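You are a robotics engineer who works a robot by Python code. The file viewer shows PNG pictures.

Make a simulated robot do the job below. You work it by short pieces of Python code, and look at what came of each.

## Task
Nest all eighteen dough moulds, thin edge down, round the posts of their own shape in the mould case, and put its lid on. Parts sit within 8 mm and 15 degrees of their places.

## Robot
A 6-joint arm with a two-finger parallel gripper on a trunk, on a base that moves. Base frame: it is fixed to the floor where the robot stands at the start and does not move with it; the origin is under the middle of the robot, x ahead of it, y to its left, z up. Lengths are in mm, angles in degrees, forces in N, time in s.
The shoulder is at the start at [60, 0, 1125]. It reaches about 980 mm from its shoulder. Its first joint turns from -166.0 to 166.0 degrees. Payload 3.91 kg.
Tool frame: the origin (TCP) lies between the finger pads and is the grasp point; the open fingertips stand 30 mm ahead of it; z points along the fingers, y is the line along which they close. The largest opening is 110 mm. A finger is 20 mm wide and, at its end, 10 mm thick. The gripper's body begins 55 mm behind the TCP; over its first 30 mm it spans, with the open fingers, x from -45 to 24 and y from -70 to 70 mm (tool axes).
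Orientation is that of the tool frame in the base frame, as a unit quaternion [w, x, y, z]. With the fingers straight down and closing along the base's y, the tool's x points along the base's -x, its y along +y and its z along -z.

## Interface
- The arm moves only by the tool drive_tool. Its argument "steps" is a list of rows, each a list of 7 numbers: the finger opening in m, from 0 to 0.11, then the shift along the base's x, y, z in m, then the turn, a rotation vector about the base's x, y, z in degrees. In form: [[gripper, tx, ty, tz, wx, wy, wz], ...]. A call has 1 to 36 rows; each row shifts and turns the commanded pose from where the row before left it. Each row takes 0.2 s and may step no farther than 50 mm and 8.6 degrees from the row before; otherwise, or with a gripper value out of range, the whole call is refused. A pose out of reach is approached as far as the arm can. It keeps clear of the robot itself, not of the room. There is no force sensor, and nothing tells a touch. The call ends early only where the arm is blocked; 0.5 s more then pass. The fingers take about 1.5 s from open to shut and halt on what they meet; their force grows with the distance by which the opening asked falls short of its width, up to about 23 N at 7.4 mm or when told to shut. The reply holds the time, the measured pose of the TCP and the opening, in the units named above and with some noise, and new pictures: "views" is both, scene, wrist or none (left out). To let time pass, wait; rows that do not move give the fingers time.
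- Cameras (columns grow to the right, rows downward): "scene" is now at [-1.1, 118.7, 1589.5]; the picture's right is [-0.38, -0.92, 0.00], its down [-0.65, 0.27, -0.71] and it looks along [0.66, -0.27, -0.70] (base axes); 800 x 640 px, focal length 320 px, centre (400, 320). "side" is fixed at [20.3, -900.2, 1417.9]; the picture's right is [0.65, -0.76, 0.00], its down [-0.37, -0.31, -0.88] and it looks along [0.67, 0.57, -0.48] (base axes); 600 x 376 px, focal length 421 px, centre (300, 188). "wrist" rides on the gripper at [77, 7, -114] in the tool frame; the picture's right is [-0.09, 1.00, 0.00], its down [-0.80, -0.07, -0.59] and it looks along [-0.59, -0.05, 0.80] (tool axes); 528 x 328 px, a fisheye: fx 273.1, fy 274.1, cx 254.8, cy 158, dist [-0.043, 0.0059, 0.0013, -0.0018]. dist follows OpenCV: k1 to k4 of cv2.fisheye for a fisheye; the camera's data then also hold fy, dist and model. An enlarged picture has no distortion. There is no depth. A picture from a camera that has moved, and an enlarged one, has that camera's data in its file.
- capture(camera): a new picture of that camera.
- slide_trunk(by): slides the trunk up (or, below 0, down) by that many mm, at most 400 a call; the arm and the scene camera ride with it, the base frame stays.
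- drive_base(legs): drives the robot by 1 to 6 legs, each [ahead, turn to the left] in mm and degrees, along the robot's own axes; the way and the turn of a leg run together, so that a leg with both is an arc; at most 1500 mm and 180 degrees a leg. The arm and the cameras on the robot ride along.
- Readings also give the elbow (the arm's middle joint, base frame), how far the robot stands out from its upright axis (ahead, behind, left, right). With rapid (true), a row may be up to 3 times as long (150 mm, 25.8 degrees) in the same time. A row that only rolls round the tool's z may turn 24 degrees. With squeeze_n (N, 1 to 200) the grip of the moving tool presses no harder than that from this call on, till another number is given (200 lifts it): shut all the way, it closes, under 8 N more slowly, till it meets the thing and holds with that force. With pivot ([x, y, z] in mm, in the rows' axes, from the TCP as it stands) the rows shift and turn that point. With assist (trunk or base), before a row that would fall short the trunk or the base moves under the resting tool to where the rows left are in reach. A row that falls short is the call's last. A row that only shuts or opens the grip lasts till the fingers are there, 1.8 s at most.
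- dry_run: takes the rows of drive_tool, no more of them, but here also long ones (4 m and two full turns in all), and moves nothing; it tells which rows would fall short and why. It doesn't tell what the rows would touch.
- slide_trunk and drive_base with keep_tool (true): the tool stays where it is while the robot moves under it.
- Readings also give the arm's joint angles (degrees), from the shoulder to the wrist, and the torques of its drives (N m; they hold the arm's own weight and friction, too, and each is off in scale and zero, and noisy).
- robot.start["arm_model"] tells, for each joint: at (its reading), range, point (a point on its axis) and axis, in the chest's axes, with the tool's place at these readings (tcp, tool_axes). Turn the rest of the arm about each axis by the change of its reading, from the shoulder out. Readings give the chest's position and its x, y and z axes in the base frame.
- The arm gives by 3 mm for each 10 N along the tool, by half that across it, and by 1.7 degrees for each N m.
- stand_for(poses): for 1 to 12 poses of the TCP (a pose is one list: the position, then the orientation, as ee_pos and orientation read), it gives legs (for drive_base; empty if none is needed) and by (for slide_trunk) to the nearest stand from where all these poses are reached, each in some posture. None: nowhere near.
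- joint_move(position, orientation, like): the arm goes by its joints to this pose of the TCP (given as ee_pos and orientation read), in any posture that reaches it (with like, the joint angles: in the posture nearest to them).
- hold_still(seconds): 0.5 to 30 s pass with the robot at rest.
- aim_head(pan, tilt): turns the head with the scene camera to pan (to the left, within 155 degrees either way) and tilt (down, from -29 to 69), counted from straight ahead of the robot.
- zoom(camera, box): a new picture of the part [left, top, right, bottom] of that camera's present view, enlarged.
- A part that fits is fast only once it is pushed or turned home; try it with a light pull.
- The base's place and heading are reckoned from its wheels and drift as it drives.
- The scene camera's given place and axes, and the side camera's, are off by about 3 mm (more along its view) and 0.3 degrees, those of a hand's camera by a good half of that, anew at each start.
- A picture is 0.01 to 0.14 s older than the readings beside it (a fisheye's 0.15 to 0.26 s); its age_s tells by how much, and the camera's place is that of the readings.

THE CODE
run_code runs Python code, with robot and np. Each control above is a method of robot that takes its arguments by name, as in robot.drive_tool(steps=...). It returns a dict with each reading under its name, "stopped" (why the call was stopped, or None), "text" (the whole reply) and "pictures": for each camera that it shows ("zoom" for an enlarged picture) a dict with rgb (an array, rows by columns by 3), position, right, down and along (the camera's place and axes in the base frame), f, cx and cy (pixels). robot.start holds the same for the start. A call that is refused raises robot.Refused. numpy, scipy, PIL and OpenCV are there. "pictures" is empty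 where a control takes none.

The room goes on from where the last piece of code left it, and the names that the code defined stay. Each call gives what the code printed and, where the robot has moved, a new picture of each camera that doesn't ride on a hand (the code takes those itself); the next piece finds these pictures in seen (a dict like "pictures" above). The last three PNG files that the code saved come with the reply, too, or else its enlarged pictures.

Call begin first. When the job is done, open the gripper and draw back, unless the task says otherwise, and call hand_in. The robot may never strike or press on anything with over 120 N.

Request:
begin()

```text
The code runs in /workdir/runs/start0.
time_s: 0.0
ee_pos: [274.8, -382.8, 1117.2]
orientation: [0.0, 0.0, 1.0, -0.001]
opening: 110.3
joint angles: [60.7, 11.7, 0.0, 114.4, 0.0, 53.9, -60.7]
joint torques: [-0.35, -15.35, -0.24, -7.88, -0.19, 0.19, 0.07]
elbow: [118.6, -102.9, 1509.1]
trunk travel left (down, up): [-550.0, 60.0]
robot x, y, heading: [-0.1, -1.0, 0.0]
stands out: [330.0, 260.0, 263.0, 453.0]
chest position: [-0.3, -0.1, 1125.1]
chest axes: [[1.0, 0.0, 0.0], [0.0, 1.0, 0.0], [0.0, 0.0, 1.0]]
head pan, tilt: [-22.5, 44.6]
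at 0 s; pictures: scene, side
```

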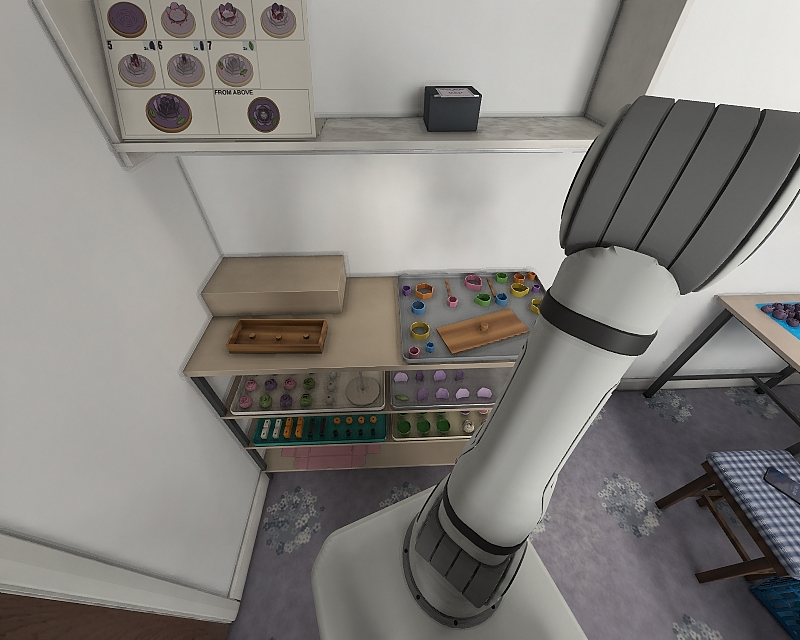

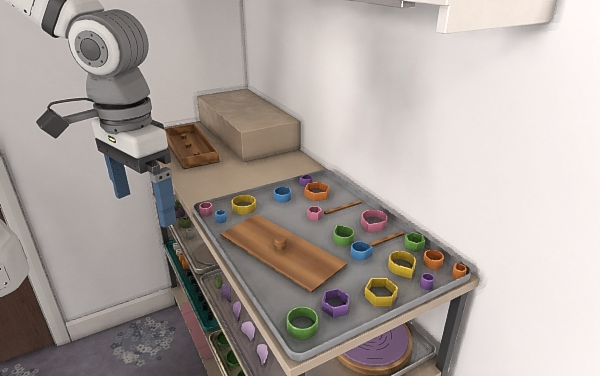

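```python
import numpy as np, cv2
from PIL import Image
print({k:(v if k not in('pictures',) else None) for k,v in robot.start.items() if k!='text'})
for c,p in robot.start['pictures'].items():
    print(c,{k:v for k,v in p.items() if k!='rgb'})
z1=robot.zoom(camera='side',box=[180,150,490,376])
z2=robot.zoom(camera='scene',box=[200,290,360,380])
z3=robot.zoom(camera='scene',box=[390,255,560,375])
for z in (z1,z2,z3):
    p=z['pictures']['zoom'];print(p['rgb'].shape,{k:v for k,v in p.items() if k!='rgb'})
```

```text
{'stopped': None, 'time_s': 0.0, 'ee_pos': [274.8, -382.8, 1117.2], 'orientation': [0.0, 0.0, 1.0, -0.001], 'opening': 110.3, 'joint angles': [60.7, 11.7, 0.0, 114.4, 0.0, 53.9, -60.7], 'joint torques': [-0.35, -15.35, -0.24, -7.88, -0.19, 0.19, 0.07], 'elbow': [118.6, -102.9, 1509.1], 'trunk travel left (down, up)': [-550.0, 60.0], 'robot x, y, heading': [-0.1, -1.0, 0.0], 'stands out': [330.0, 260.0, 263.0, 453.0], 'chest position': [-0.3, -0.1, 1125.1], 'chest axes': [[1.0, 0.0, 0.0], [0.0, 1.0, 0.0], [0.0, 0.0, 1.0]], 'head pan, tilt': [-22.5, 44.6], 'pictures': None, 'arm_model': {'at': [60.69, 11.65, 0.0, 114.41, 0.0, 53.93, -60.69], 'range': [[-164.0, 164.0], [-84.0, 118.0], [0.0, 0.0], [2.0, 147.0], [-164.0, 164.0], [-115.0, 115.0], [-172.0, 172.0]], 'point': [[60.0, 0.0, -159.8], [60.0, 0.0, 0.2], [71.8, -21.1, 117.7], [117.6, -102.7, 384.3], [175.4, -205.6, 345.1], [274.9, -382.9, 197.0], [274.9, -382.9, 127.0]], 'axis': [[0.0, 0.0, -1.0], [0.872, 0.4895, 0.0], [0.0, 0.0, 0.0], [0.872, 0.4895, 0.0], [0.3957, -0.7049, -0.5887], [0.872, 0.4895, 0.0], [0.0, -0.0001, -1.0]], 'slides': [False, False, False, False, False, False, False], 'tcp': [274.9, -382.9, -8.0], 'tool_axes': [[-1.0, 0.0, 0.0], [0.0, 1.0, -0.0001], [0.0, -0.0001, -1.0]]}}
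scene {'position': array([-1.1000e+00,  1.1870e+02,  1.5895e+03]), 'right': array([-0.3835, -0.9236,  0.    ]), 'down': array([-0.649 ,  0.2695, -0.7114]), 'along': array([ 0.6571, -0.2728, -0.7027]), 'f': 319.9, 'cx': 400.0, 'cy': 320.0, 'age_s': 0.036}
wrist {'position': array([ 198. , -376.6, 1231.4]), 'right': array([ 8.860e-02,  9.961e-01, -9.000e-04]), 'down': array([ 0.8012, -0.0707,  0.5942]), 'along': array([ 0.5917, -0.0534, -0.8043]), 'f': 273.1, 'cx': 254.8, 'cy': 158.0, 'fy': 274.1, 'dist': array([-0.043 ,  0.0059,  0.0013, -0.0018]), 'model': 'fisheye', 'age_s': 0.192}
side {'position': array([  20.3, -900.2, 1417.9]), 'right': array([ 0.6455, -0.7638,  0.    ]), 'down': array([-0.3683, -0.3113, -0.8761]), 'along': array([ 0.6691,  0.5655, -0.4822]), 'f': 421.0, 'cx': 300.0, 'cy': 188.0, 'age_s': 0.019}
(376, 600, 3) {'position': array([  20.3, -900.2, 1417.9]), 'right': array([ 0.6455, -0.7638,  0.    ]), 'down': array([-0.3683, -0.3113, -0.8761]), 'along': array([ 0.6691,  0.5655, -0.4822]), 'f': 700.4, 'cx': 241.8, 'cy': 63.2, 'age_s': 0.019}
(640, 800, 3) {'position': array([-1.1000e+00,  1.1870e+02,  1.5895e+03]), 'right': array([-0.3835, -0.9236,  0.    ]), 'down': array([-0.649 ,  0.2695, -0.7114]), 'along': array([ 0.6571, -0.2728, -0.7027]), 'f': 1599.5, 'cx': 1000.0, 'cy': 245.0, 'age_s': 0.036}
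(640, 800, 3) {'position': array([-1.1000e+00,  1.1870e+02,  1.5895e+03]), 'right': array([-0.3835, -0.9236,  0.    ]), 'down': array([-0.649 ,  0.2695, -0.7114]), 'along': array([ 0.6571, -0.2728, -0.7027]), 'f': 1505.5, 'cx': 47.1, 'cy': 343.5, 'age_s': 0.036}
at 0 s; pictures: 002_zoom.png, 003_zoom.png, 004_zoom.png
```

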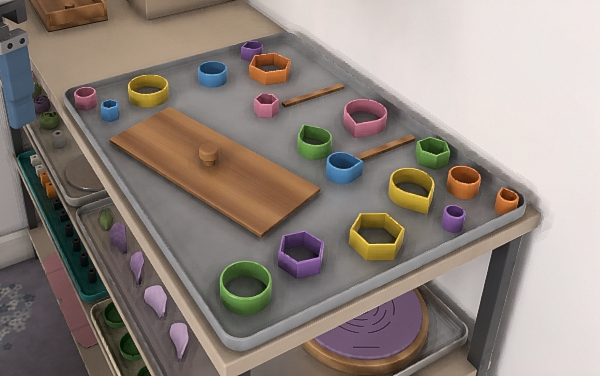

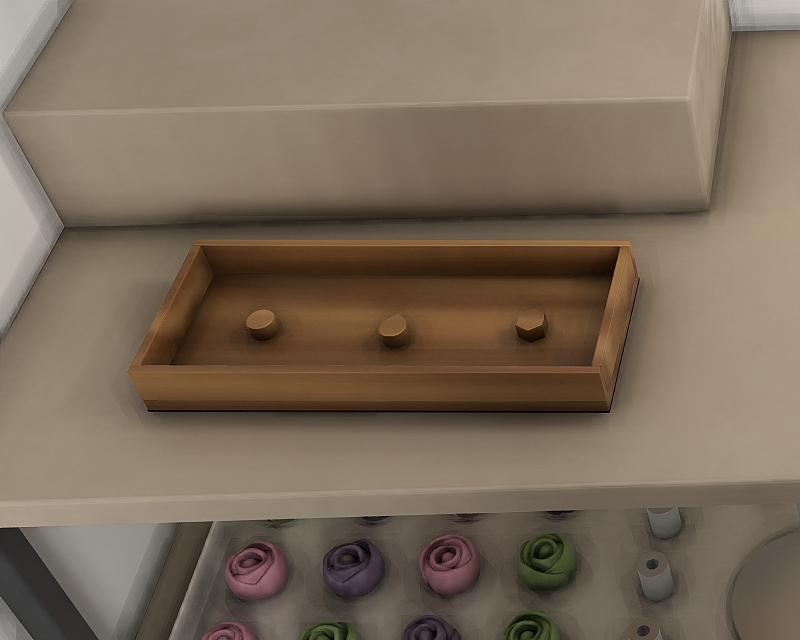

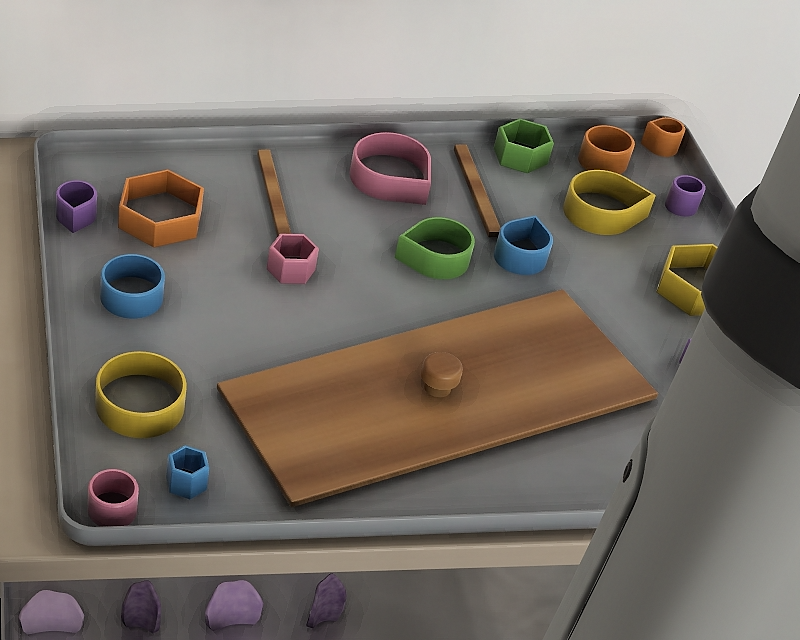

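```python
from scipy.spatial.transform import Rotation as R
def ray(p,u,v):
    if p.get('model')=='fisheye':
        K=np.array([[p['f'],0,p['cx']],[0,p['fy'],p['cy']],[0,0,1.]])
        q=cv2.fisheye.undistortPoints(np.array([[[u,v]]],float),K,np.array(p['dist'],float))[0,0]
        x,y=q
    else:
        x=(u-p['cx'])/p['f'];y=(v-p['cy'])/p['f']
    d=np.array(p['along'])+x*np.array(p['right'])+y*np.array(p['down'])
    return np.array(p['position'],float),d/np.linalg.norm(d)
def onz(p,u,v,z):
    o,d=ray(p,u,v);return o+d*(z-o[2])/d[2]
def tri(*obs):
    A=np.zeros((3,3));b=np.zeros(3);rs=[]
    for p,u,v in obs:
        o,d=ray(p,u,v);M=np.eye(3)-np.outer(d,d);A+=M;b+=M@o;rs.append((o,M))
    X=np.linalg.solve(A,b);return X,[round(float(np.linalg.norm(M@(X-o))),2) for o,M in rs]
def proj(p,X):
    X=np.atleast_2d(np.array(X,float))-np.array(p['position'])
    c=np.stack([X@np.array(p['right']),X@np.array(p['down']),X@np.array(p['along'])],1)
    if p.get('model')=='fisheye':
        r=np.hypot(c[:,0],c[:,1])+1e-12;th=np.arctan2(r,c[:,2]);k=p['dist']
        td=th*(1+k[0]*th**2+k[1]*th**4+k[2]*th**6+k[3]*th**8)
        return np.stack([p['cx']+p['f']*td*c[:,0]/r,p['cy']+p['fy']*td*c[:,1]/r],1)
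    return np.stack([p['cx']+p['f']*c[:,0]/c[:,2],p['cy']+p['f']*c[:,1]/c[:,2]],1)
np.set_printoptions(precision=2,suppress=True,linewidth=160)
Z1,Z2,Z3=[z['pictures']['zoom'] for z in (z1,z2,z3)]
print('knob',tri((Z1,208,148),(Z3,442,366)))
print('lid c',tri((Z1,110,141),(Z3,294,500)))
print('lid c',tri((Z1,166,108),(Z3,218,382)))
print('lid c',tri((Z1,320,188),(Z3,565,290)))
print('lid c',tri((Z1,262,234),(Z3,657,396)))
print('pink round',tri((Z1,85,92),(Z3,113,485)))
print('yellow round',tri((Z1,148,85),(Z3,141,380)))
print('orange hex',tri((Z1,270,62),(Z3,161,194)))
print('orange drop',tri((Z1,507,195),(Z3,664,127)))
print('stick',tri((Z1,284,103),(Z3,282,231)),tri((Z1,343,86),(Z3,264,150)))
za=robot.zoom(camera='side',box=[280,260,400,340])
zb=robot.zoom(camera='side',box=[370,220,480,295])
zc=robot.zoom(camera='side',box=[150,110,260,180])
```

```text
knob (array([ 549.  , -391.13,  883.65]), [7.22, 7.22])
lid c (array([ 499.79, -255.23,  860.99]), [5.66, 5.66])
lid c (array([ 606.  , -256.66,  863.81]), [4.78, 4.78])
lid c (array([ 598.41, -532.28,  861.01]), [7.8, 7.8])
lid c (array([ 489.98, -526.99,  858.7 ]), [8.25, 8.25])
pink round (array([ 543.07, -149.92,  877.14]), [6.36, 6.36])
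yellow round (array([ 618.82, -204.81,  875.97]), [6.1, 6.1])
orange hex (array([ 791.26, -302.46,  876.29]), [7.43, 7.43])
orange drop (array([ 721.62, -716.87,  869.88]), [8.39, 8.39])
stick (array([ 732.99, -376.29,  859.03]), [5.63, 5.63]) (array([ 832.16, -414.98,  856.27]), [7.58, 7.58])
at 0 s; pictures: 005_zoom.png, 006_zoom.png, 007_zoom.png
```

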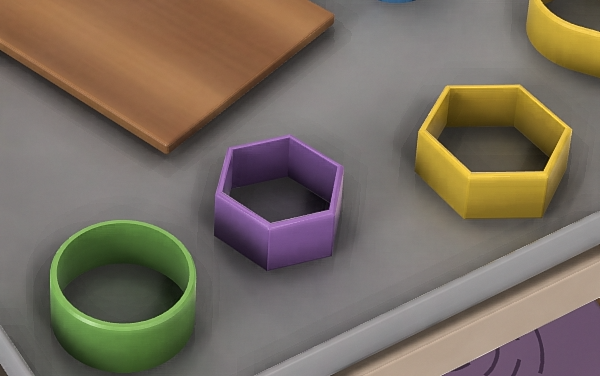

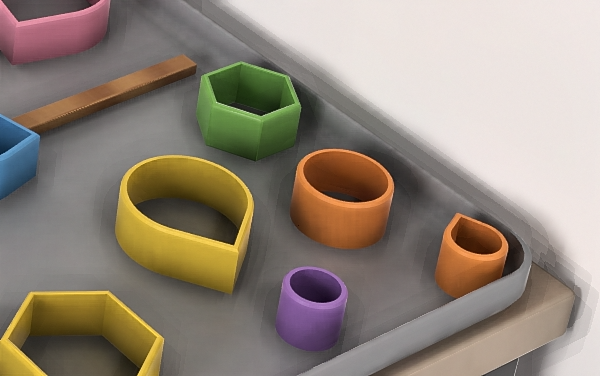

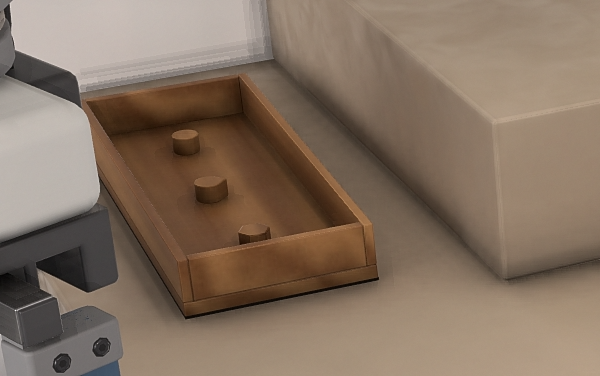

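```python
import time
S=robot.start['pictures']['scene'];SD=robot.start['pictures']['side']
for n,(u,v) in dict(fl=(183,372),fm=(400,365),fr=(515,362),bl=(345,277),br=(535,268)).items(): print(n,onz(S,u,v,850))
for n,(u,v) in dict(fr=(292,375),br=(477,279),fm=(200,245)).items(): print('side',n,onz(SD,u,v,850))
ZC=zc['pictures']['zoom']
print('posts',tri((Z2,261,318),(ZC,185,135)),tri((Z2,393,324),(ZC,210,182)),tri((Z2,531,318),(ZC,254,230)))
print('case',tri((Z2,192,241),(ZC,245,75)),tri((Z2,632,241),(ZC,371,222)),tri((Z2,610,368),(ZC,176,258)),tri((Z2,610,412),(ZC,185,318)))
print('box',tri((Z2,688,98),(ZC,497,122)),tri((Z2,708,210),(ZC,503,277)))
print('floor leg',onz(S,268,472,0), onz(S,235,620,0),onz(S,620,390,0),onz(S,650,397,0),onz(S,660,505,0),onz(S,700,578,0))
r=robot.aim_head(pan=-22,tilt=10)
Image.fromarray(r['pictures']['scene']['rgb']).save('a.png')
S2=r['pictures']['scene']
r=robot.aim_head(pan=-70,tilt=55)
Image.fromarray(r['pictures']['scene']['rgb']).save('b.png')
w=robot.capture(camera='wrist')['pictures']['wrist']
Image.fromarray(w['rgb']).save('c.png')
r=robot.aim_head(pan=40,tilt=55)
```

```text
fl [732.44 477.92 850.  ]
fm [520.11 -97.68 850.  ]
fr [ 402.07 -410.25  850.  ]
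bl [985.92 -64.3  850.  ]
br [ 755.65 -771.09  850.  ]
side fr [ 341.77 -612.3   850.  ]
side br [ 748.28 -750.45  850.  ]
side fm [ 460.68 -234.03  850.  ]
posts (array([791.96, 280.66, 874.48]), [7.1, 7.1]) (array([756.25, 206.76, 873.84]), [6.91, 6.91]) (array([728.71, 128.  , 873.99]), [6.86, 6.86])
case (array([865.8 , 313.05, 886.13]), [7.35, 7.35]) (array([757.3 ,  56.23, 888.74]), [8.01, 8.01]) (array([651.83,  93.08, 893.69]), [6.8, 6.8]) (array([655.42,  99.35, 853.42]), [7.26, 7.26])
box (array([806.98,  -1.51, 948.99]), [7.95, 7.95]) (array([803.18,  -0.96, 854.93]), [8.08, 8.08])
floor leg [773.2  479.69   0.  ] [284.67 648.19   0.  ] [  464.34 -1453.46     0.  ] [  364.81 -1572.26     0.  ] [  -43.77 -1119.12     0.  ] [ -282.48 -1028.92     0.  ]
at 5 s; pictures: scene, side, a.png, b.png, c.png
```

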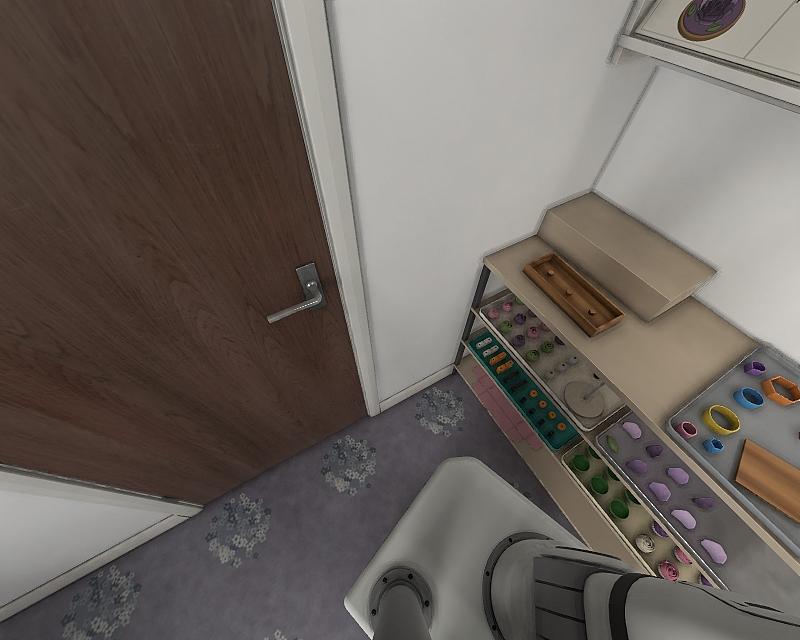

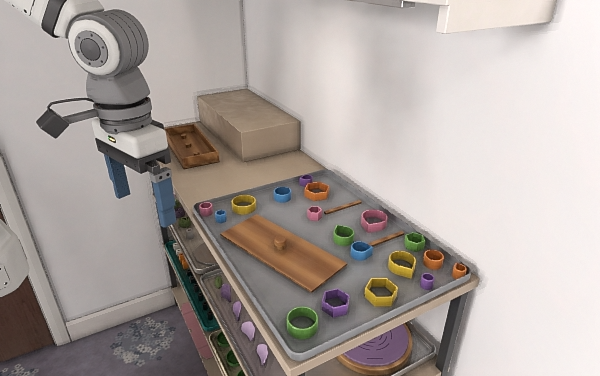

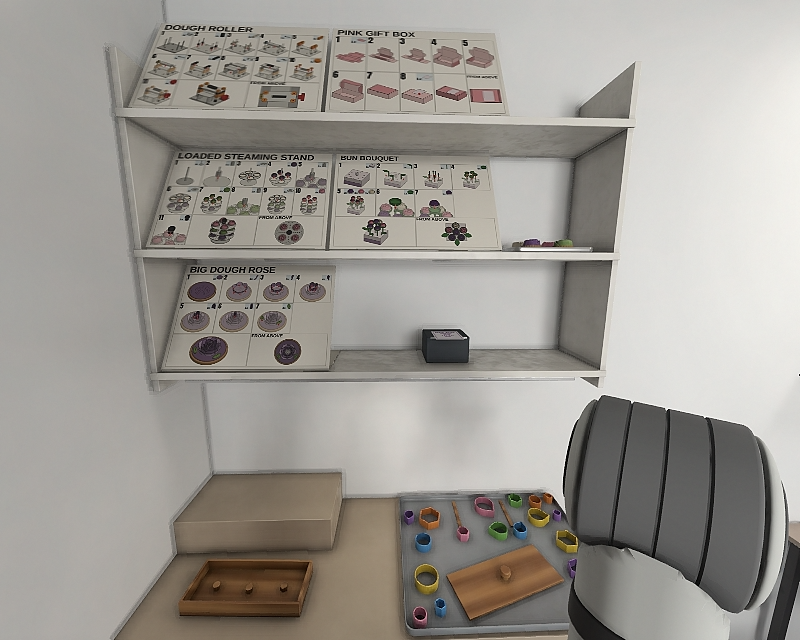

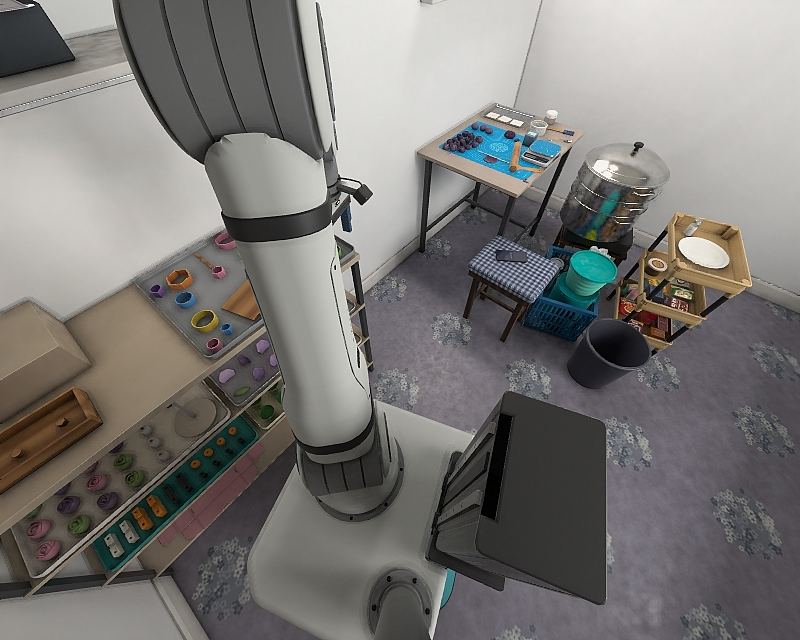

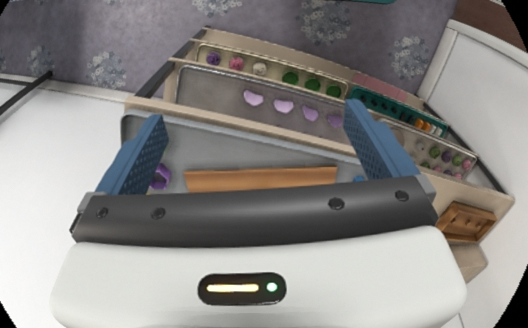

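```python
a=np.radians(-20.4);N=np.array([np.cos(a),np.sin(a),0]);T=np.array([-np.sin(a),np.cos(a),0])
def nt(X): return np.array([X@N,X@T,X[2]])
X,e=tri((SD,437,32),(S2,604,388));print(X,nt(X),e)
ims=[]
for box in ([195,185,270,232],[265,168,340,215],[300,195,400,258],[335,215,435,278]):
    ims.append(robot.zoom(camera='side',box=box)['pictures']['zoom']['rgb'])
Image.fromarray(np.vstack([np.hstack(ims[:2]),np.hstack(ims[2:])])).save('a.png')
```

```text
[ 544.75 -674.92 1330.3 ] [ 745.84 -442.7  1330.3 ] [6.35, 6.35]
at 5 s; pictures: a.png
```

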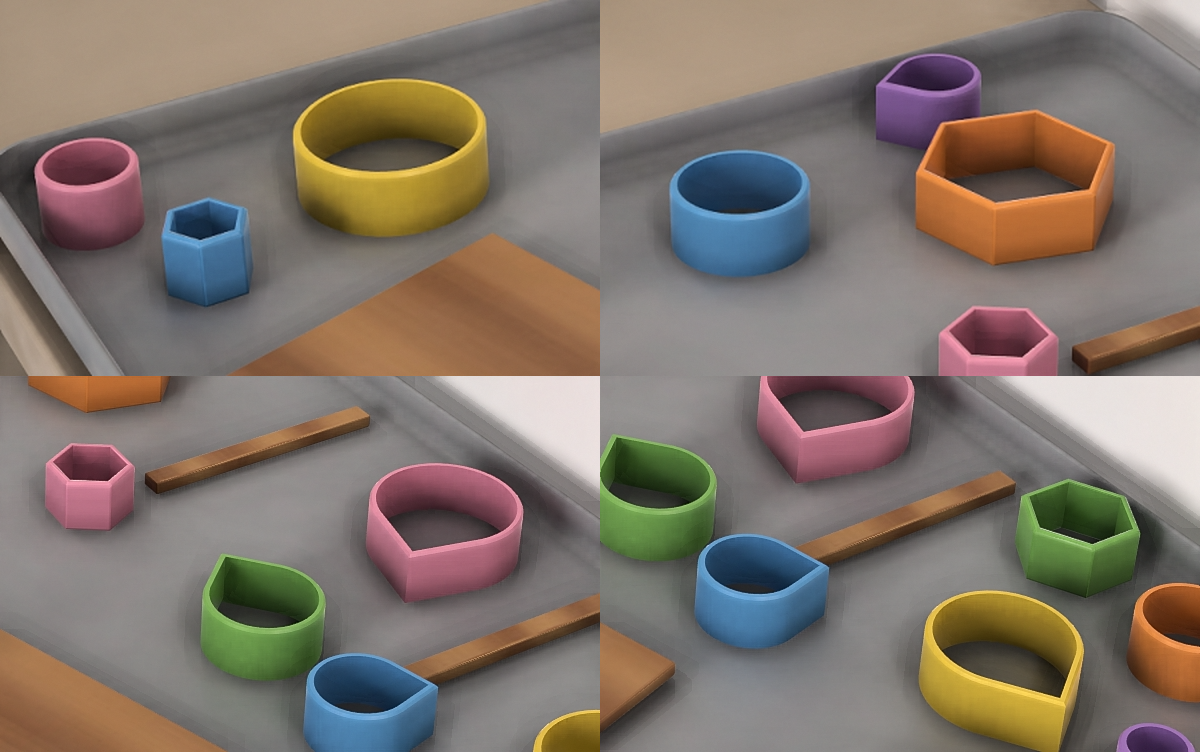

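```python
def show(r):
    for k in ('stopped','time_s','ee_pos','orientation','opening','joint angles','robot x, y, heading','chest position','elbow','stands out'):
        print(k,r.get(k),end=' | ')
    print()
r=robot.drive_base(legs=[[0,-110.4],[130,0],[0,90],[120,0]]);show(r)
r=robot.aim_head(pan=0,tilt=55);show(r)
```

```text
stopped None | time_s 16.9 | ee_pos [189.5, -619.4, 1116.7] | orientation [0.001, 0.175, 0.985, 0.0] | opening 110.3 | joint angles [60.8, 11.6, 0.0, 114.4, 0.1, 53.9, -60.8] | robot x, y, heading [64.5, -163.2, -20.1] | chest position [63.0, -164.0, 1125.1] | elbow [135.7, -298.7, 1507.9] | stands out [329.0, 260.0, 280.0, 453.0] | 
stopped None | time_s 18.3 | ee_pos [189.2, -619.3, 1116.8] | orientation [0.001, 0.175, 0.985, 0.0] | opening 110.3 | joint angles [60.8, 11.6, 0.0, 114.4, 0.1, 53.9, -60.8] | robot x, y, heading [64.5, -163.2, -20.1] | chest position [62.7, -163.9, 1125.1] | elbow [135.7, -298.7, 1507.9] | stands out [329.0, 260.0, 263.0, 453.0] |
at 18 s; pictures: scene, side
```

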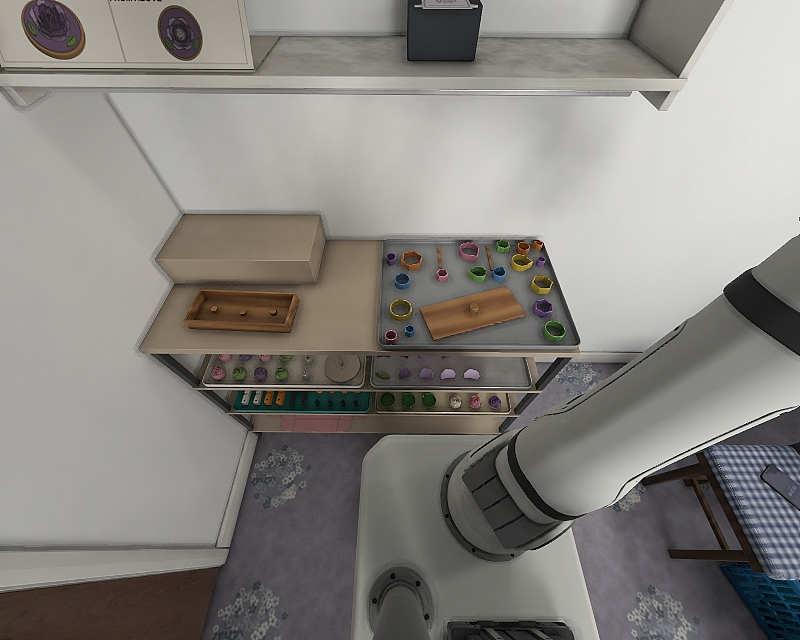

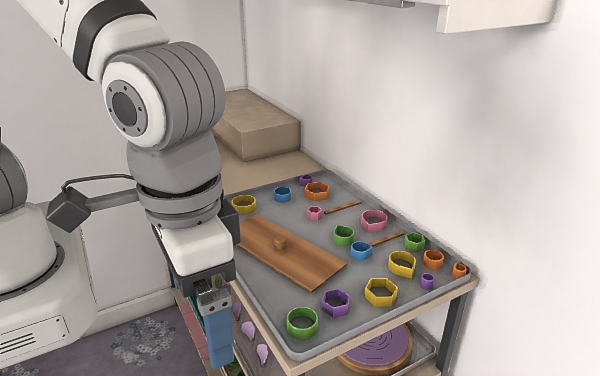

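```python
S3=seen['scene']
for n,(u,v) in dict(fl=(139,349),fm=(380,350),fr=(580,349),bl=(330,239),br=(545,236)).items(): print(n,nt(onz(S3,u,v,850)))
print(nt(np.array(r['chest position'])))
for n,(u,v) in dict(odrop=(539,243),ornd=(523,245),ghex=(503,244),pdrop=(469,248),p1=(215,308),p3=(273,311)).items(): print(n,nt(onz(S3,u,v,876)))
```

```text
fl [522.75 699.29 850.  ]
fm [522.98  72.08 850.  ]
fr [ 528.61 -448.2   850.  ]
bl [949.23 257.64 850.  ]
br [ 968.01 -468.95  850.  ]
[ 115.9  -131.77 1125.1 ]
odrop [ 903.62 -423.71  876.  ]
ornd [ 893.99 -370.39  876.  ]
ghex [ 898.34 -307.42  876.  ]
pdrop [ 879.25 -196.46  876.  ]
p1 [637.61 527.55 876.  ]
p3 [628.21 366.28 876.  ]
at 18 s; pictures: none, as the robot has not moved
```

```python
r=robot.drive_base(legs=[[48,0]]);show(r)
R0=np.array([[-1,0,0],[0,1,0],[0,0,-1.]])
def Rz(d): return R.from_euler('z',d,degrees=True).as_matrix()
def q2R(q): return R.from_quat([q[1],q[2],q[3],q[0]]).as_matrix()
def R2q(M):
    q=R.from_matrix(M).as_quat();return [float(q[3]),float(q[0]),float(q[1]),float(q[2])]
# table frame (n,t,z): W = ntz -> base
MT=np.stack([N,T,[0,0,1.]],1)
def B(n,t,z): return MT@np.array([n,t,z],float)
def Rt(psi,tilt=0): # yaw psi relative to the table; tilt about tool y
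    return MT@Rz(psi)@R0@R.from_euler('y',tilt,degrees=True).as_matrix()
ST={'r':r,'g':0.11}
def cur():
    r=ST['r'];return np.array(r['ee_pos'],float),q2R(r['orientation'])
def yawof(M):
    y=MT.T@M[:,1];return np.degrees(np.arctan2(-y[0],y[1]))
def rows_to(p0,M0,p1,M1,g,step=40,astep=8,rv=None):
    d=np.array(p1)-p0
    if rv is None: rv=R.from_matrix(M1@M0.T).as_rotvec(degrees=True)
    n=int(max(1,np.ceil(np.linalg.norm(d)/step),np.ceil(np.linalg.norm(rv)/astep)))
    return [[g]+list(map(float,d/n/1000))+list(map(float,rv/n)) for i in range(n)]
def run(rows,**kw):
    for i in range(0,len(rows),36):
        r=robot.drive_tool(steps=rows[i:i+36],**kw);ST['r']=r
        if r['stopped']:
            print('STOPPED',r['stopped']);print(r['text']);raise RuntimeError('stopped')
    return r
def where():
    p,M=cur();r=ST['r'];print('ntz',nt(p),'yaw %.1f'%yawof(M),'toolz',MT.T@M[:,2],'open',r['opening'],'J',r['joint angles'],'elbow',nt(np.array(r['elbow'])))
p,M=cur()
rows=rows_to(p,M,B(560,-250,1050),Rt(0),0.11)
d=robot.dry_run(steps=rows);print(d['text'])
r=run(rows);where();print(r['text'])
w=robot.capture(camera='wrist');print(w['text']);Image.fromarray(w['pictures']['wrist']['rgb']).save('a.png')
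```

```text
stopped None | time_s 19.6 | ee_pos [235.1, -635.4, 1116.4] | orientation [0.001, 0.175, 0.985, 0.0] | opening 110.3 | joint angles [60.8, 11.6, 0.0, 114.4, 0.1, 53.9, -60.8] | robot x, y, heading [107.3, -185.7, -20.1] | chest position [108.6, -181.0, 1125.2] | elbow [182.8, -316.8, 1511.2] | stands out [330.0, 260.0, 263.0, 453.0] | 
every row is in reach
ntz [ 558.97 -249.62 1050.1 ] yaw 0.3 toolz [ 0.   -0.01 -1.  ] open 110.3 J [19.8, 7.5, 0.0, 133.0, -0.3, 39.5, -19.5] elbow [ 306.42 -160.67 1518.  ]
time_s: 21.6
ee_pos: [436.9, -428.8, 1050.1]
orientation: [0.0, 0.175, 0.985, -0.003]
opening: 110.3
joint angles: [19.8, 7.5, 0.0, 133.0, -0.3, 39.5, -19.5]
joint torques: [-0.26, -11.73, -0.15, -6.4, -0.17, 0.09, 0.09]
elbow: [231.2, -257.4, 1518.0]
joints allow a turn about the tool's z of: [190.0, -150.0]
trunk travel left (down, up): [-550.0, 60.0]
robot x, y, heading: [107.3, -185.7, -20.1]
stands out: [450.0, 260.0, 263.0, 263.0]
chest position: [108.2, -180.3, 1125.8]
chest axes: [[0.9392, -0.3434, 0.0001], [0.3434, 0.9392, 0.0001], [-0.0001, 0.0, 1.0]]
head pan, tilt: [0.0, 55.0]
taken
at 22 s; pictures: scene, side, a.png
```

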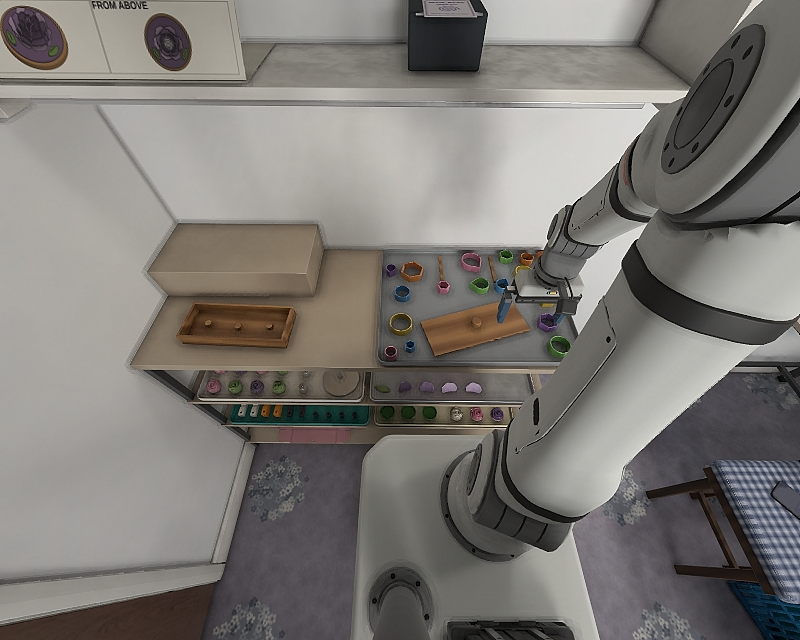

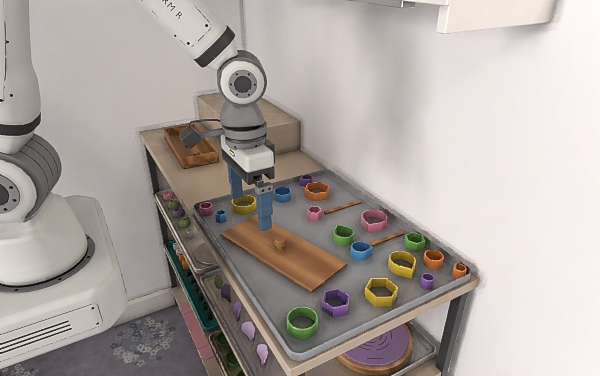

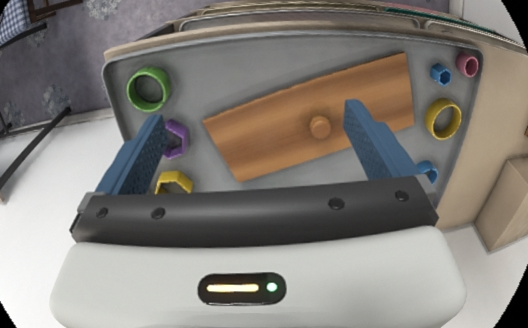

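```python
W=w['pictures']['wrist']
print(nt(onz(W,148,88,876)),nt(onz(W,468,66,876)),nt(onz(W,444,118,876)))
def go(n,t,z,psi,g=None,tilt=0,step=40,astep=8,fix=0):
    if g is None: g=ST['g']
    ST['g']=g
    p,M=cur();M1=Rt(psi,tilt)
    rv=R.from_matrix(M1@M.T).as_rotvec(degrees=True)
    r=run(rows_to(p,M,B(n,t,z),M1,g,step,astep,rv))
    return r
go(590,-390,950,0);where()
P=[];Q=[];C=[];A=[]
for i in range(10):
    w=robot.capture(camera='wrist');C.append(w['pictures']['wrist']['position']);A.append(w['pictures']['wrist']['along'])
print(w.keys());print(np.array(C));print(np.array(A)*100)
Image.fromarray(w['pictures']['wrist']['rgb']).save('a.png')
z=robot.zoom(camera='wrist',box=[165,30,345,170]);zz=z['pictures']['zoom'];print({k:v for k,v in zz.items() if k!='rgb'},zz['rgb'].shape);Image.fromarray(zz['rgb']).save('b.png')
```

```text
[ 580.41 -380.44  876.  ] [562.31  41.33 876.  ] [645.08  14.83 876.  ]
ntz [ 589.89 -391.    950.9 ] yaw -0.2 toolz [ 0.    0.01 -1.  ] open 110.3 J [35.8, 29.4, 0.0, 120.2, 0.5, 30.7, -35.8] elbow [ 413.56 -261.12 1452.9 ]
dict_keys(['stopped', 'text', 'taken', 'pictures'])
[[ 347.4 -537.3 1064.7]
 [ 347.4 -537.3 1064.7]
 [ 347.4 -537.3 1064.7]
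 [ 347.4 -537.3 1064.7]
 [ 347.4 -537.3 1064.7]
 [ 347.4 -537.3 1064.7]
 [ 347.4 -537.3 1064.7]
 [ 347.4 -537.3 1064.7]
 [ 347.4 -537.3 1064.7]
 [ 347.4 -537.3 1064.7]]
[[ 53.74 -25.33 -80.44]
 [ 53.74 -25.33 -80.44]
 [ 53.74 -25.33 -80.44]
 [ 53.74 -25.33 -80.44]
 [ 53.74 -25.33 -80.44]
 [ 53.74 -25.33 -80.44]
 [ 53.74 -25.33 -80.44]
 [ 53.74 -25.33 -80.44]
 [ 53.74 -25.33 -80.44]
 [ 53.74 -25.33 -80.44]]
{'position': array([ 347.4, -537.3, 1064.7]), 'right': array([0.43, 0.9 , 0.  ]), 'down': array([ 0.72, -0.35,  0.59]), 'along': array([ 0.54, -0.25, -0.8 ]), 'f': 699.8, 'cx': 263.1, 'cy': 434.9, 'age_s': 0.21} (528, 528, 3)
at 23 s; pictures: scene, side, a.png, b.png
```

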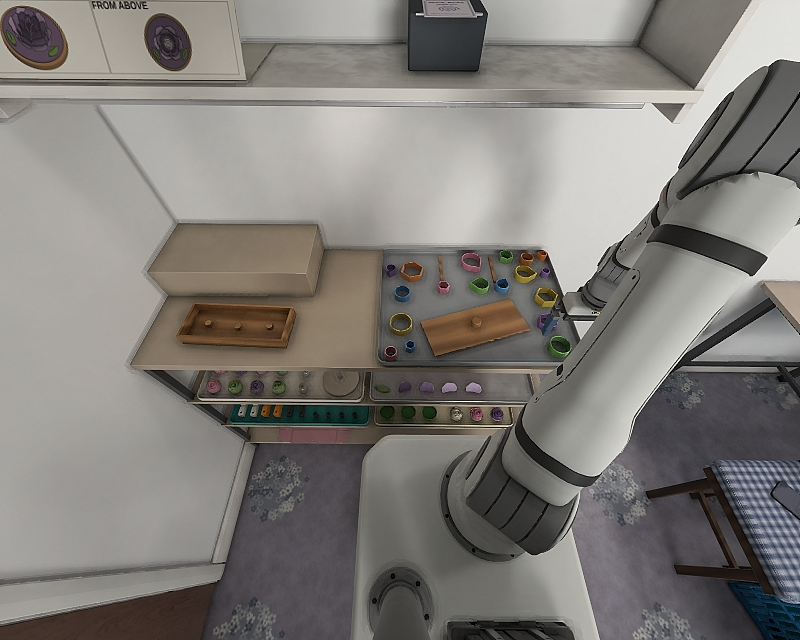

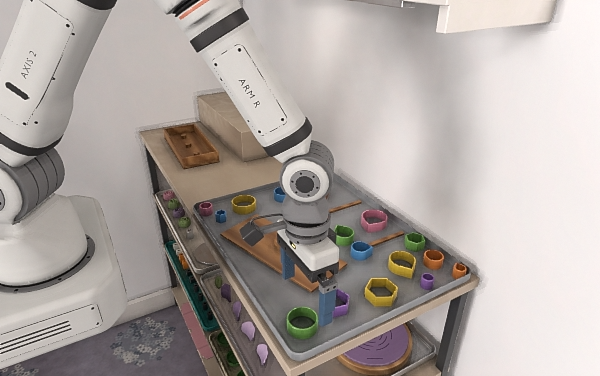

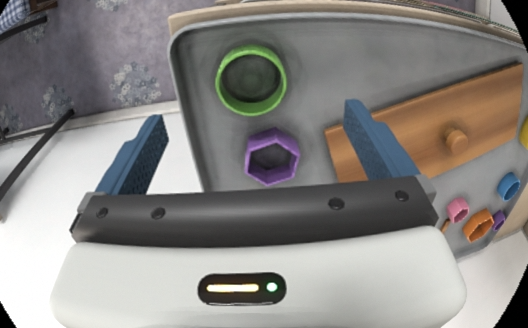

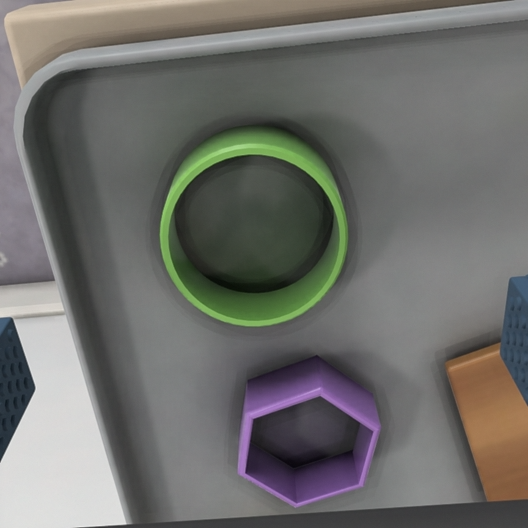

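```python
z1=robot.zoom(camera='wrist',box=[207,36,295,124])['pictures']['zoom']
z2=robot.zoom(camera='wrist',box=[228,112,316,200])['pictures']['zoom']
Image.fromarray(np.hstack([z1['rgb'],z2['rgb']])).save('a.png')
for i in range(6):
    r=robot.hold_still(seconds=0.5);ST['r']=r
    w=robot.capture(camera='wrist')['pictures']['wrist']
    p,M=cur()
    print(r['ee_pos'],r['orientation'],r['joint angles'],M.T@(w['position']-p),(M.T@w['along'])*100,(M.T@w['right'])*100)
for i in range(3):
    r=run([[0.11,0,0,0,0,0,0]]);where()
```

```text
[416.4, -572.6, 951.1] [0.001, 0.179, 0.984, 0.002] [35.8, 29.3, 0.0, 120.2, 0.4, 30.5, -35.6] [  76.15    8.75 -113.36] [-59.19  -5.26  80.43] [-8.79 99.62  0.05]
[416.4, -572.5, 951.1] [0.001, 0.179, 0.984, 0.002] [35.8, 29.3, 0.0, 120.3, 0.4, 30.5, -35.6] [  76.15    8.75 -113.46] [-59.18  -5.26  80.43] [-8.8  99.61  0.05]
[416.4, -572.5, 951.1] [0.001, 0.179, 0.984, 0.002] [35.8, 29.3, 0.0, 120.3, 0.4, 30.6, -35.6] [  76.15    8.75 -113.46] [-59.18  -5.26  80.43] [-8.81 99.62  0.04]
[416.4, -572.5, 951.1] [0.001, 0.179, 0.984, 0.002] [35.8, 29.3, 0.0, 120.3, 0.4, 30.6, -35.6] [  76.15    8.75 -113.36] [-59.18  -5.26  80.43] [-8.81 99.62  0.04]
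[416.4, -572.5, 951.1] [0.001, 0.179, 0.984, 0.002] [35.8, 29.3, 0.0, 120.3, 0.4, 30.6, -35.6] [  76.15    8.75 -113.46] [-59.18  -5.26  80.43] [-8.81 99.62  0.04]
[416.4, -572.5, 951.1] [0.001, 0.179, 0.984, 0.002] [35.8, 29.3, 0.0, 120.3, 0.4, 30.6, -35.6] [  76.15    8.75 -113.46] [-59.18  -5.26  80.43] [-8.81 99.62  0.04]
ntz [ 589.84 -391.45  951.1 ] yaw -0.2 toolz [ 0.  0. -1.] open 110.3 J [35.8, 29.3, 0.0, 120.3, 0.4, 30.6, -35.6] elbow [ 413.56 -261.12 1452.9 ]
ntz [ 589.84 -391.45  951.1 ] yaw -0.2 toolz [ 0.  0. -1.] open 110.3 J [35.8, 29.3, 0.0, 120.3, 0.4, 30.6, -35.6] elbow [ 413.56 -261.12 1452.9 ]
ntz [ 589.84 -391.45  951.1 ] yaw -0.2 toolz [ 0.  0. -1.] open 110.3 J [35.8, 29.3, 0.0, 120.3, 0.4, 30.6, -35.6] elbow [ 413.56 -261.12 1452.9 ]
at 27 s; pictures: scene, side, a.png
```

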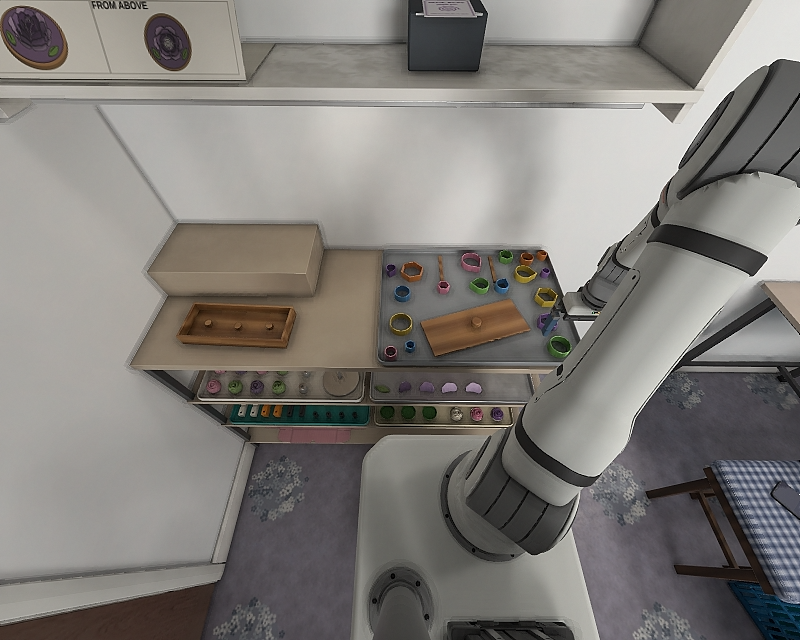

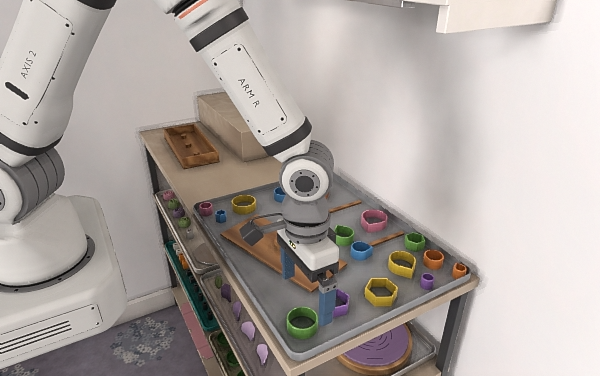

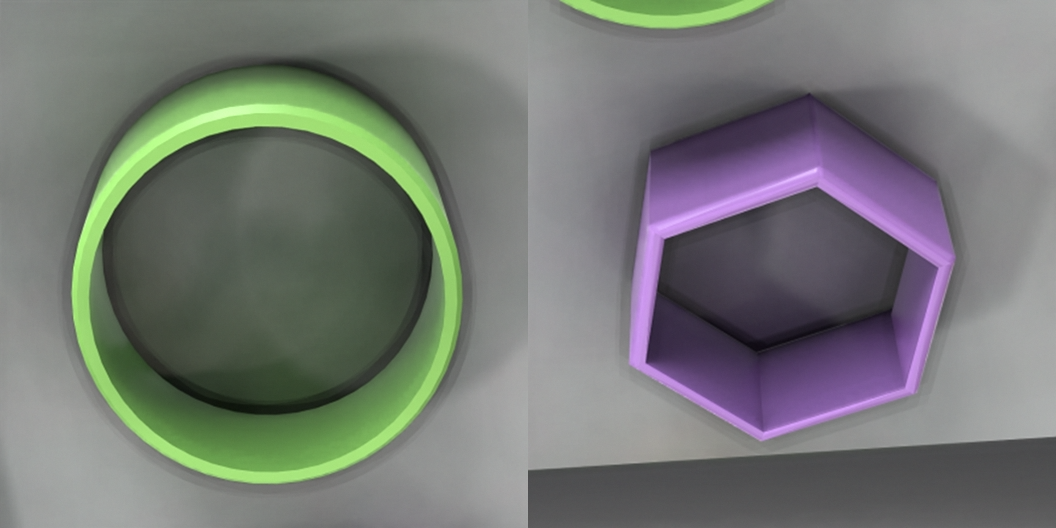

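```python
S4=seen['scene']
px=dict(D2=(390,268),H6=(412,268),R4=(402,291),R6=(400,321),R2=(390,351),H1=(410,345),H2=(443,285),D6=(471,259),D4=(480,283),D3=(502,283),H3=(506,254),R3=(526,255),D1=(542,253),D5=(524,270),R1=(544,269),H5=(545,294),H4=(546,319),R5=(558,343))
P0={k:nt(onz(S4,*v,877)) for k,v in px.items()}
for k in sorted(P0): print(k,P0[k])
src=r'''
import numpy as np, cv2
from scipy.optimize import least_squares
from scipy.ndimage import map_coordinates, gaussian_filter
def tont(p):
    q=dict(p)
    for k in ('position','right','down','along'): q[k]=MT.T@np.array(p[k],float)
    return q
KD=[np.sqrt(2)]
def outline(kind,n=72):
    """unit-apothem outline: points, outward normals"""
    if kind=='R':
        a=(np.arange(n)+.5)*2*np.pi/n;P=np.c_[np.cos(a),np.sin(a)];return P,P.copy()
    if kind=='H':
        P=[];Nn=[];m=n//6
        for i in range(6):
            a=np.radians(30+60*i);nn=np.array([np.cos(a),np.sin(a)]);tt=np.array([-nn[1],nn[0]])
            for s in np.linspace(-.8,.8,m): P.append(nn+tt*s*np.tan(np.pi/6));Nn.append(nn)
        return np.array(P),np.array(Nn)
    k=KD[0];al=np.arccos(1/k);m=n//6;P=[];Nn=[]
    for a in np.linspace(al,2*np.pi-al,n-2*m): P.append([np.cos(a),np.sin(a)]);Nn.append(P[-1])
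    for sg in (1,-1):
        nn=np.array([np.cos(al),sg*np.sin(al)])
        for s in np.linspace(.08,.9,m): P.append(nn*(1-s)+s*np.array([k,0]));Nn.append(nn)
    return np.array(P),np.array(Nn)
def gauge(kind,Q):
    """apothem of the similar outline through each point"""
    if kind=='R': return np.hypot(Q[:,0],Q[:,1])
    if kind=='H':
        a=np.radians(30+60*np.arange(6));return (Q@np.array([np.cos(a),np.sin(a)])).max(1)
    al=np.arccos(1/KD[0]);ang=np.abs(np.arctan2(Q[:,1],Q[:,0]))
    return np.where(ang<al,Q[:,0]*np.cos(al)+np.abs(Q[:,1])*np.sin(al),np.hypot(Q[:,0],Q[:,1]))
def rot2(d):
    c,s=np.cos(np.radians(d)),np.sin(np.radians(d));return np.array([[c,-s],[s,c]])
def prep(p,sig=1.0):
    if 'lab' not in p:
        lab=cv2.cvtColor(np.ascontiguousarray(p['rgb'][...,:3]),cv2.COLOR_RGB2LAB).astype(np.float32)
        p['lab']=cv2.GaussianBlur(lab,(0,0),sig)
    return p['lab']
def search(p,uv,nv,rng,wl=1.0,prior=None):
    lab=prep(p);s=np.arange(-rng-1,rng+1.01,0.5)
    U=uv[:,None,:]+s[None,:,None]*nv[:,None,:]
    tv=np.c_[-nv[:,1],nv[:,0]]
    V=0
    for o in (-1.5,0,1.5):
        Uo=U+o*tv[:,None,:]
        V=V+np.stack([map_coordinates(lab[...,c],[Uo[...,1]-.5,Uo[...,0]-.5],order=1,mode='nearest') for c in range(3)],-1)/3
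    V[...,0]*=wl
    G=np.linalg.norm(V[:,2:]-V[:,:-2],axis=2);s2=s[1:-1]
    Gw=G*np.exp(-.5*(s2/(prior or rng))**2)
    i=np.clip(Gw.argmax(1),1,len(s2)-2);k=np.arange(len(i))
    a,b,c=G[k,i-1],G[k,i],G[k,i+1];den=a-2*b+c
    off=np.where(den<-1e-6,np.clip(.5*(a-c)/np.where(den<-1e-6,den,-1),-1,1),0)
    d=s2[i]+off*.5;h,w=lab.shape[:2]
    ok=(uv[:,0]>3)&(uv[:,0]<w-3)&(uv[:,1]>3)&(uv[:,1]<h-3)&(np.abs(d)<rng)&(b>1.5)
    return d,b,ok
'''
exec(src)
VIEWS=[]
def snap(X,size,tag=None,keep=True):
    """zoom on point X (ntz), covering size mm"""
    w=tont(robot.capture(camera='wrist')['pictures']['wrist'])
    uv=proj(w,X)[0];d=np.linalg.norm(np.array(X)-w['position']);h=max(36,size/d*273/2)
    b=[uv[0]-h,uv[1]-h,uv[0]+h,uv[1]+h]
    b=[int(max(0,b[0])),int(max(0,b[1])),int(min(528,b[2])),int(min(328,b[3]))]
    z=tont(robot.zoom(camera='wrist',box=b)['pictures']['zoom'])
    p,M=cur();z['ee']=nt(p);z['M']=MT.T@M;z['J']=ST['r']['joint angles'];z['tag']=tag;z['open']=ST['r']['opening']
    if keep: VIEWS.append(z)
    return z
def settle(s=0.5):
    ST['r']=robot.hold_still(seconds=s)
def mosaic(ims,cols=3,name='a.png',size=400):
    ims=[cv2.resize(np.ascontiguousarray(i[...,:3]),(size,int(size*i.shape[0]/i.shape[1])),interpolation=cv2.INTER_AREA) for i in ims]
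    h=max(i.shape[0] for i in ims);rows=(len(ims)+cols-1)//cols
    out=np.zeros((rows*h,cols*size,3),np.uint8)
    for k,i in enumerate(ims): out[(k//cols)*h:(k//cols)*h+i.shape[0],(k%cols)*size:(k%cols+1)*size]=i
    Image.fromarray(out).save(name)
def look(X,psi,z,back=35,side=0,tilt=0):
    """hover so that X lies 'back' mm toward the camera side of the TCP"""
    d=rot2(psi)@np.array([back,side])
    go(X[0]+d[0],X[1]+d[1],z,psi,tilt=tilt);settle()
X=np.array([655,-375,877.])
X=P0['H4'].copy()
for psi,z,back,side in [(0,935,30,0),(0,935,-5,0),(0,990,10,0),(45,940,20,0),(90,935,30,0),(90,980,-10,0),(30,950,30,25),(-45,940,20,0),(-90,935,30,0),(-90,980,-10,0),(-130,940,10,0),(-60,950,50,-25)]:
    look(X,psi,z,back,side);v=snap(X,85,'H4')
    print(psi,v['ee'],v['M'].T@(v['position']-v['ee']),100*v['M'].T@v['along'],100*v['M'].T@v['right'],v['J'])
mosaic([v['rgb'] for v in VIEWS],4,size=300)
```

```text
D1 [ 904.93 -420.49  877.  ]
D2 [837.85  52.28 877.  ]
D3 [ 779.85 -273.69  877.  ]
D4 [ 779.49 -209.94  877.  ]
D5 [ 831.87 -348.61  877.  ]
D6 [ 877.31 -195.75  877.  ]
H1 [570.49  -4.54 877.  ]
H2 [ 771.23 -102.17  877.  ]
H3 [ 899.84 -307.34  877.  ]
H4 [ 652.82 -368.57  877.  ]
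H5 [ 739.26 -387.83  877.  ]
H6 [838.22 -13.83 877.  ]
R1 [ 836.32 -409.45  877.  ]
R2 [552.89  45.57 877.  ]
R3 [ 895.76 -368.62  877.  ]
R4 [748.03  16.04 877.  ]
R5 [ 578.46 -379.97  877.  ]
R6 [644.14  21.14 877.  ]
0 [ 682.64 -368.14  934.  ] [  76.98    6.41 -115.37] [-59.14  -5.34  80.46] [-8.72 99.61  0.21] [27.8, 37.3, 0.0, 107.6, 0.3, 35.2, -27.6]
0 [ 647.65 -368.46  934.9 ] [  77.05    6.95 -113.77] [-59.29  -5.02  80.37] [-8.64 99.62 -0.16] [29.5, 34.3, 0.0, 113.7, -0.5, 31.8, -29.2]
0 [ 664.4  -369.59  990.  ] [  76.89    7.85 -115.22] [-59.35  -5.23  80.32] [-8.69 99.62  0.06] [28.8, 29.8, 0.0, 109.8, 0.3, 40.6, -28.5]
45 [ 665.6  -353.03  940.4 ] [  76.98    7.45 -115.46] [-59.16  -5.04  80.47] [-8.73 99.62 -0.18] [27.0, 34.5, 0.0, 111.9, -0.2, 33.5, -71.7]
90 [ 652.98 -339.16  935.5 ] [  76.81    6.22 -113.89] [-59.04  -5.21  80.54] [-8.54 99.64  0.19] [26.2, 33.6, 0.0, 115.2, 0.1, 31.3, -116.0]
90 [ 653.16 -377.82  979.6 ] [  75.13    5.14 -114.29] [-59.13  -5.18  80.47] [-8.65 99.62  0.06] [30.3, 30.5, 0.0, 111.0, 0.1, 38.6, -119.9]
30 [ 666.44 -333.19  948.9 ] [  75.07    8.41 -115.4 ] [-59.12  -5.04  80.51] [-8.52 99.63 -0.03] [24.6, 32.8, 0.0, 113.2, -0.8, 34.2, -53.8]
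-45 [ 666.27 -381.8   941.8 ] [  76.49    7.46 -113.59] [-59.3   -5.37  80.34] [-9.14 99.58 -0.1 ] [29.8, 35.7, 0.0, 109.3, -0.4, 34.9, 15.6]
-90 [ 652.34 -399.14  935.7 ] [  76.5     6.96 -115.2 ] [-59.15  -5.13  80.46] [-8.53 99.64  0.08] [32.3, 36.3, 0.0, 109.7, -0.4, 34.1, 58.4]
-90 [ 653.71 -357.77  979.  ] [  77.8     5.63 -115.87] [-59.23  -5.2   80.41] [-8.74 99.62 -0.  ] [28.4, 29.5, 0.0, 113.0, 0.7, 37.4, 61.4]
-130 [ 646.77 -377.85  940.  ] [  77.53    5.7  -115.78] [-59.07  -5.27  80.52] [-8.92 99.6  -0.02] [30.6, 34.1, 0.0, 112.8, 0.0, 33.2, 99.7]
-60 [ 655.04 -424.18  949.5 ] [  77.23    9.7  -114.69] [-59.14  -5.53  80.45] [-8.89 99.61  0.31] [34.4, 36.1, 0.0, 106.5, -0.1, 37.5, 26.1]
at 50 s; pictures: scene, side, a.png
```

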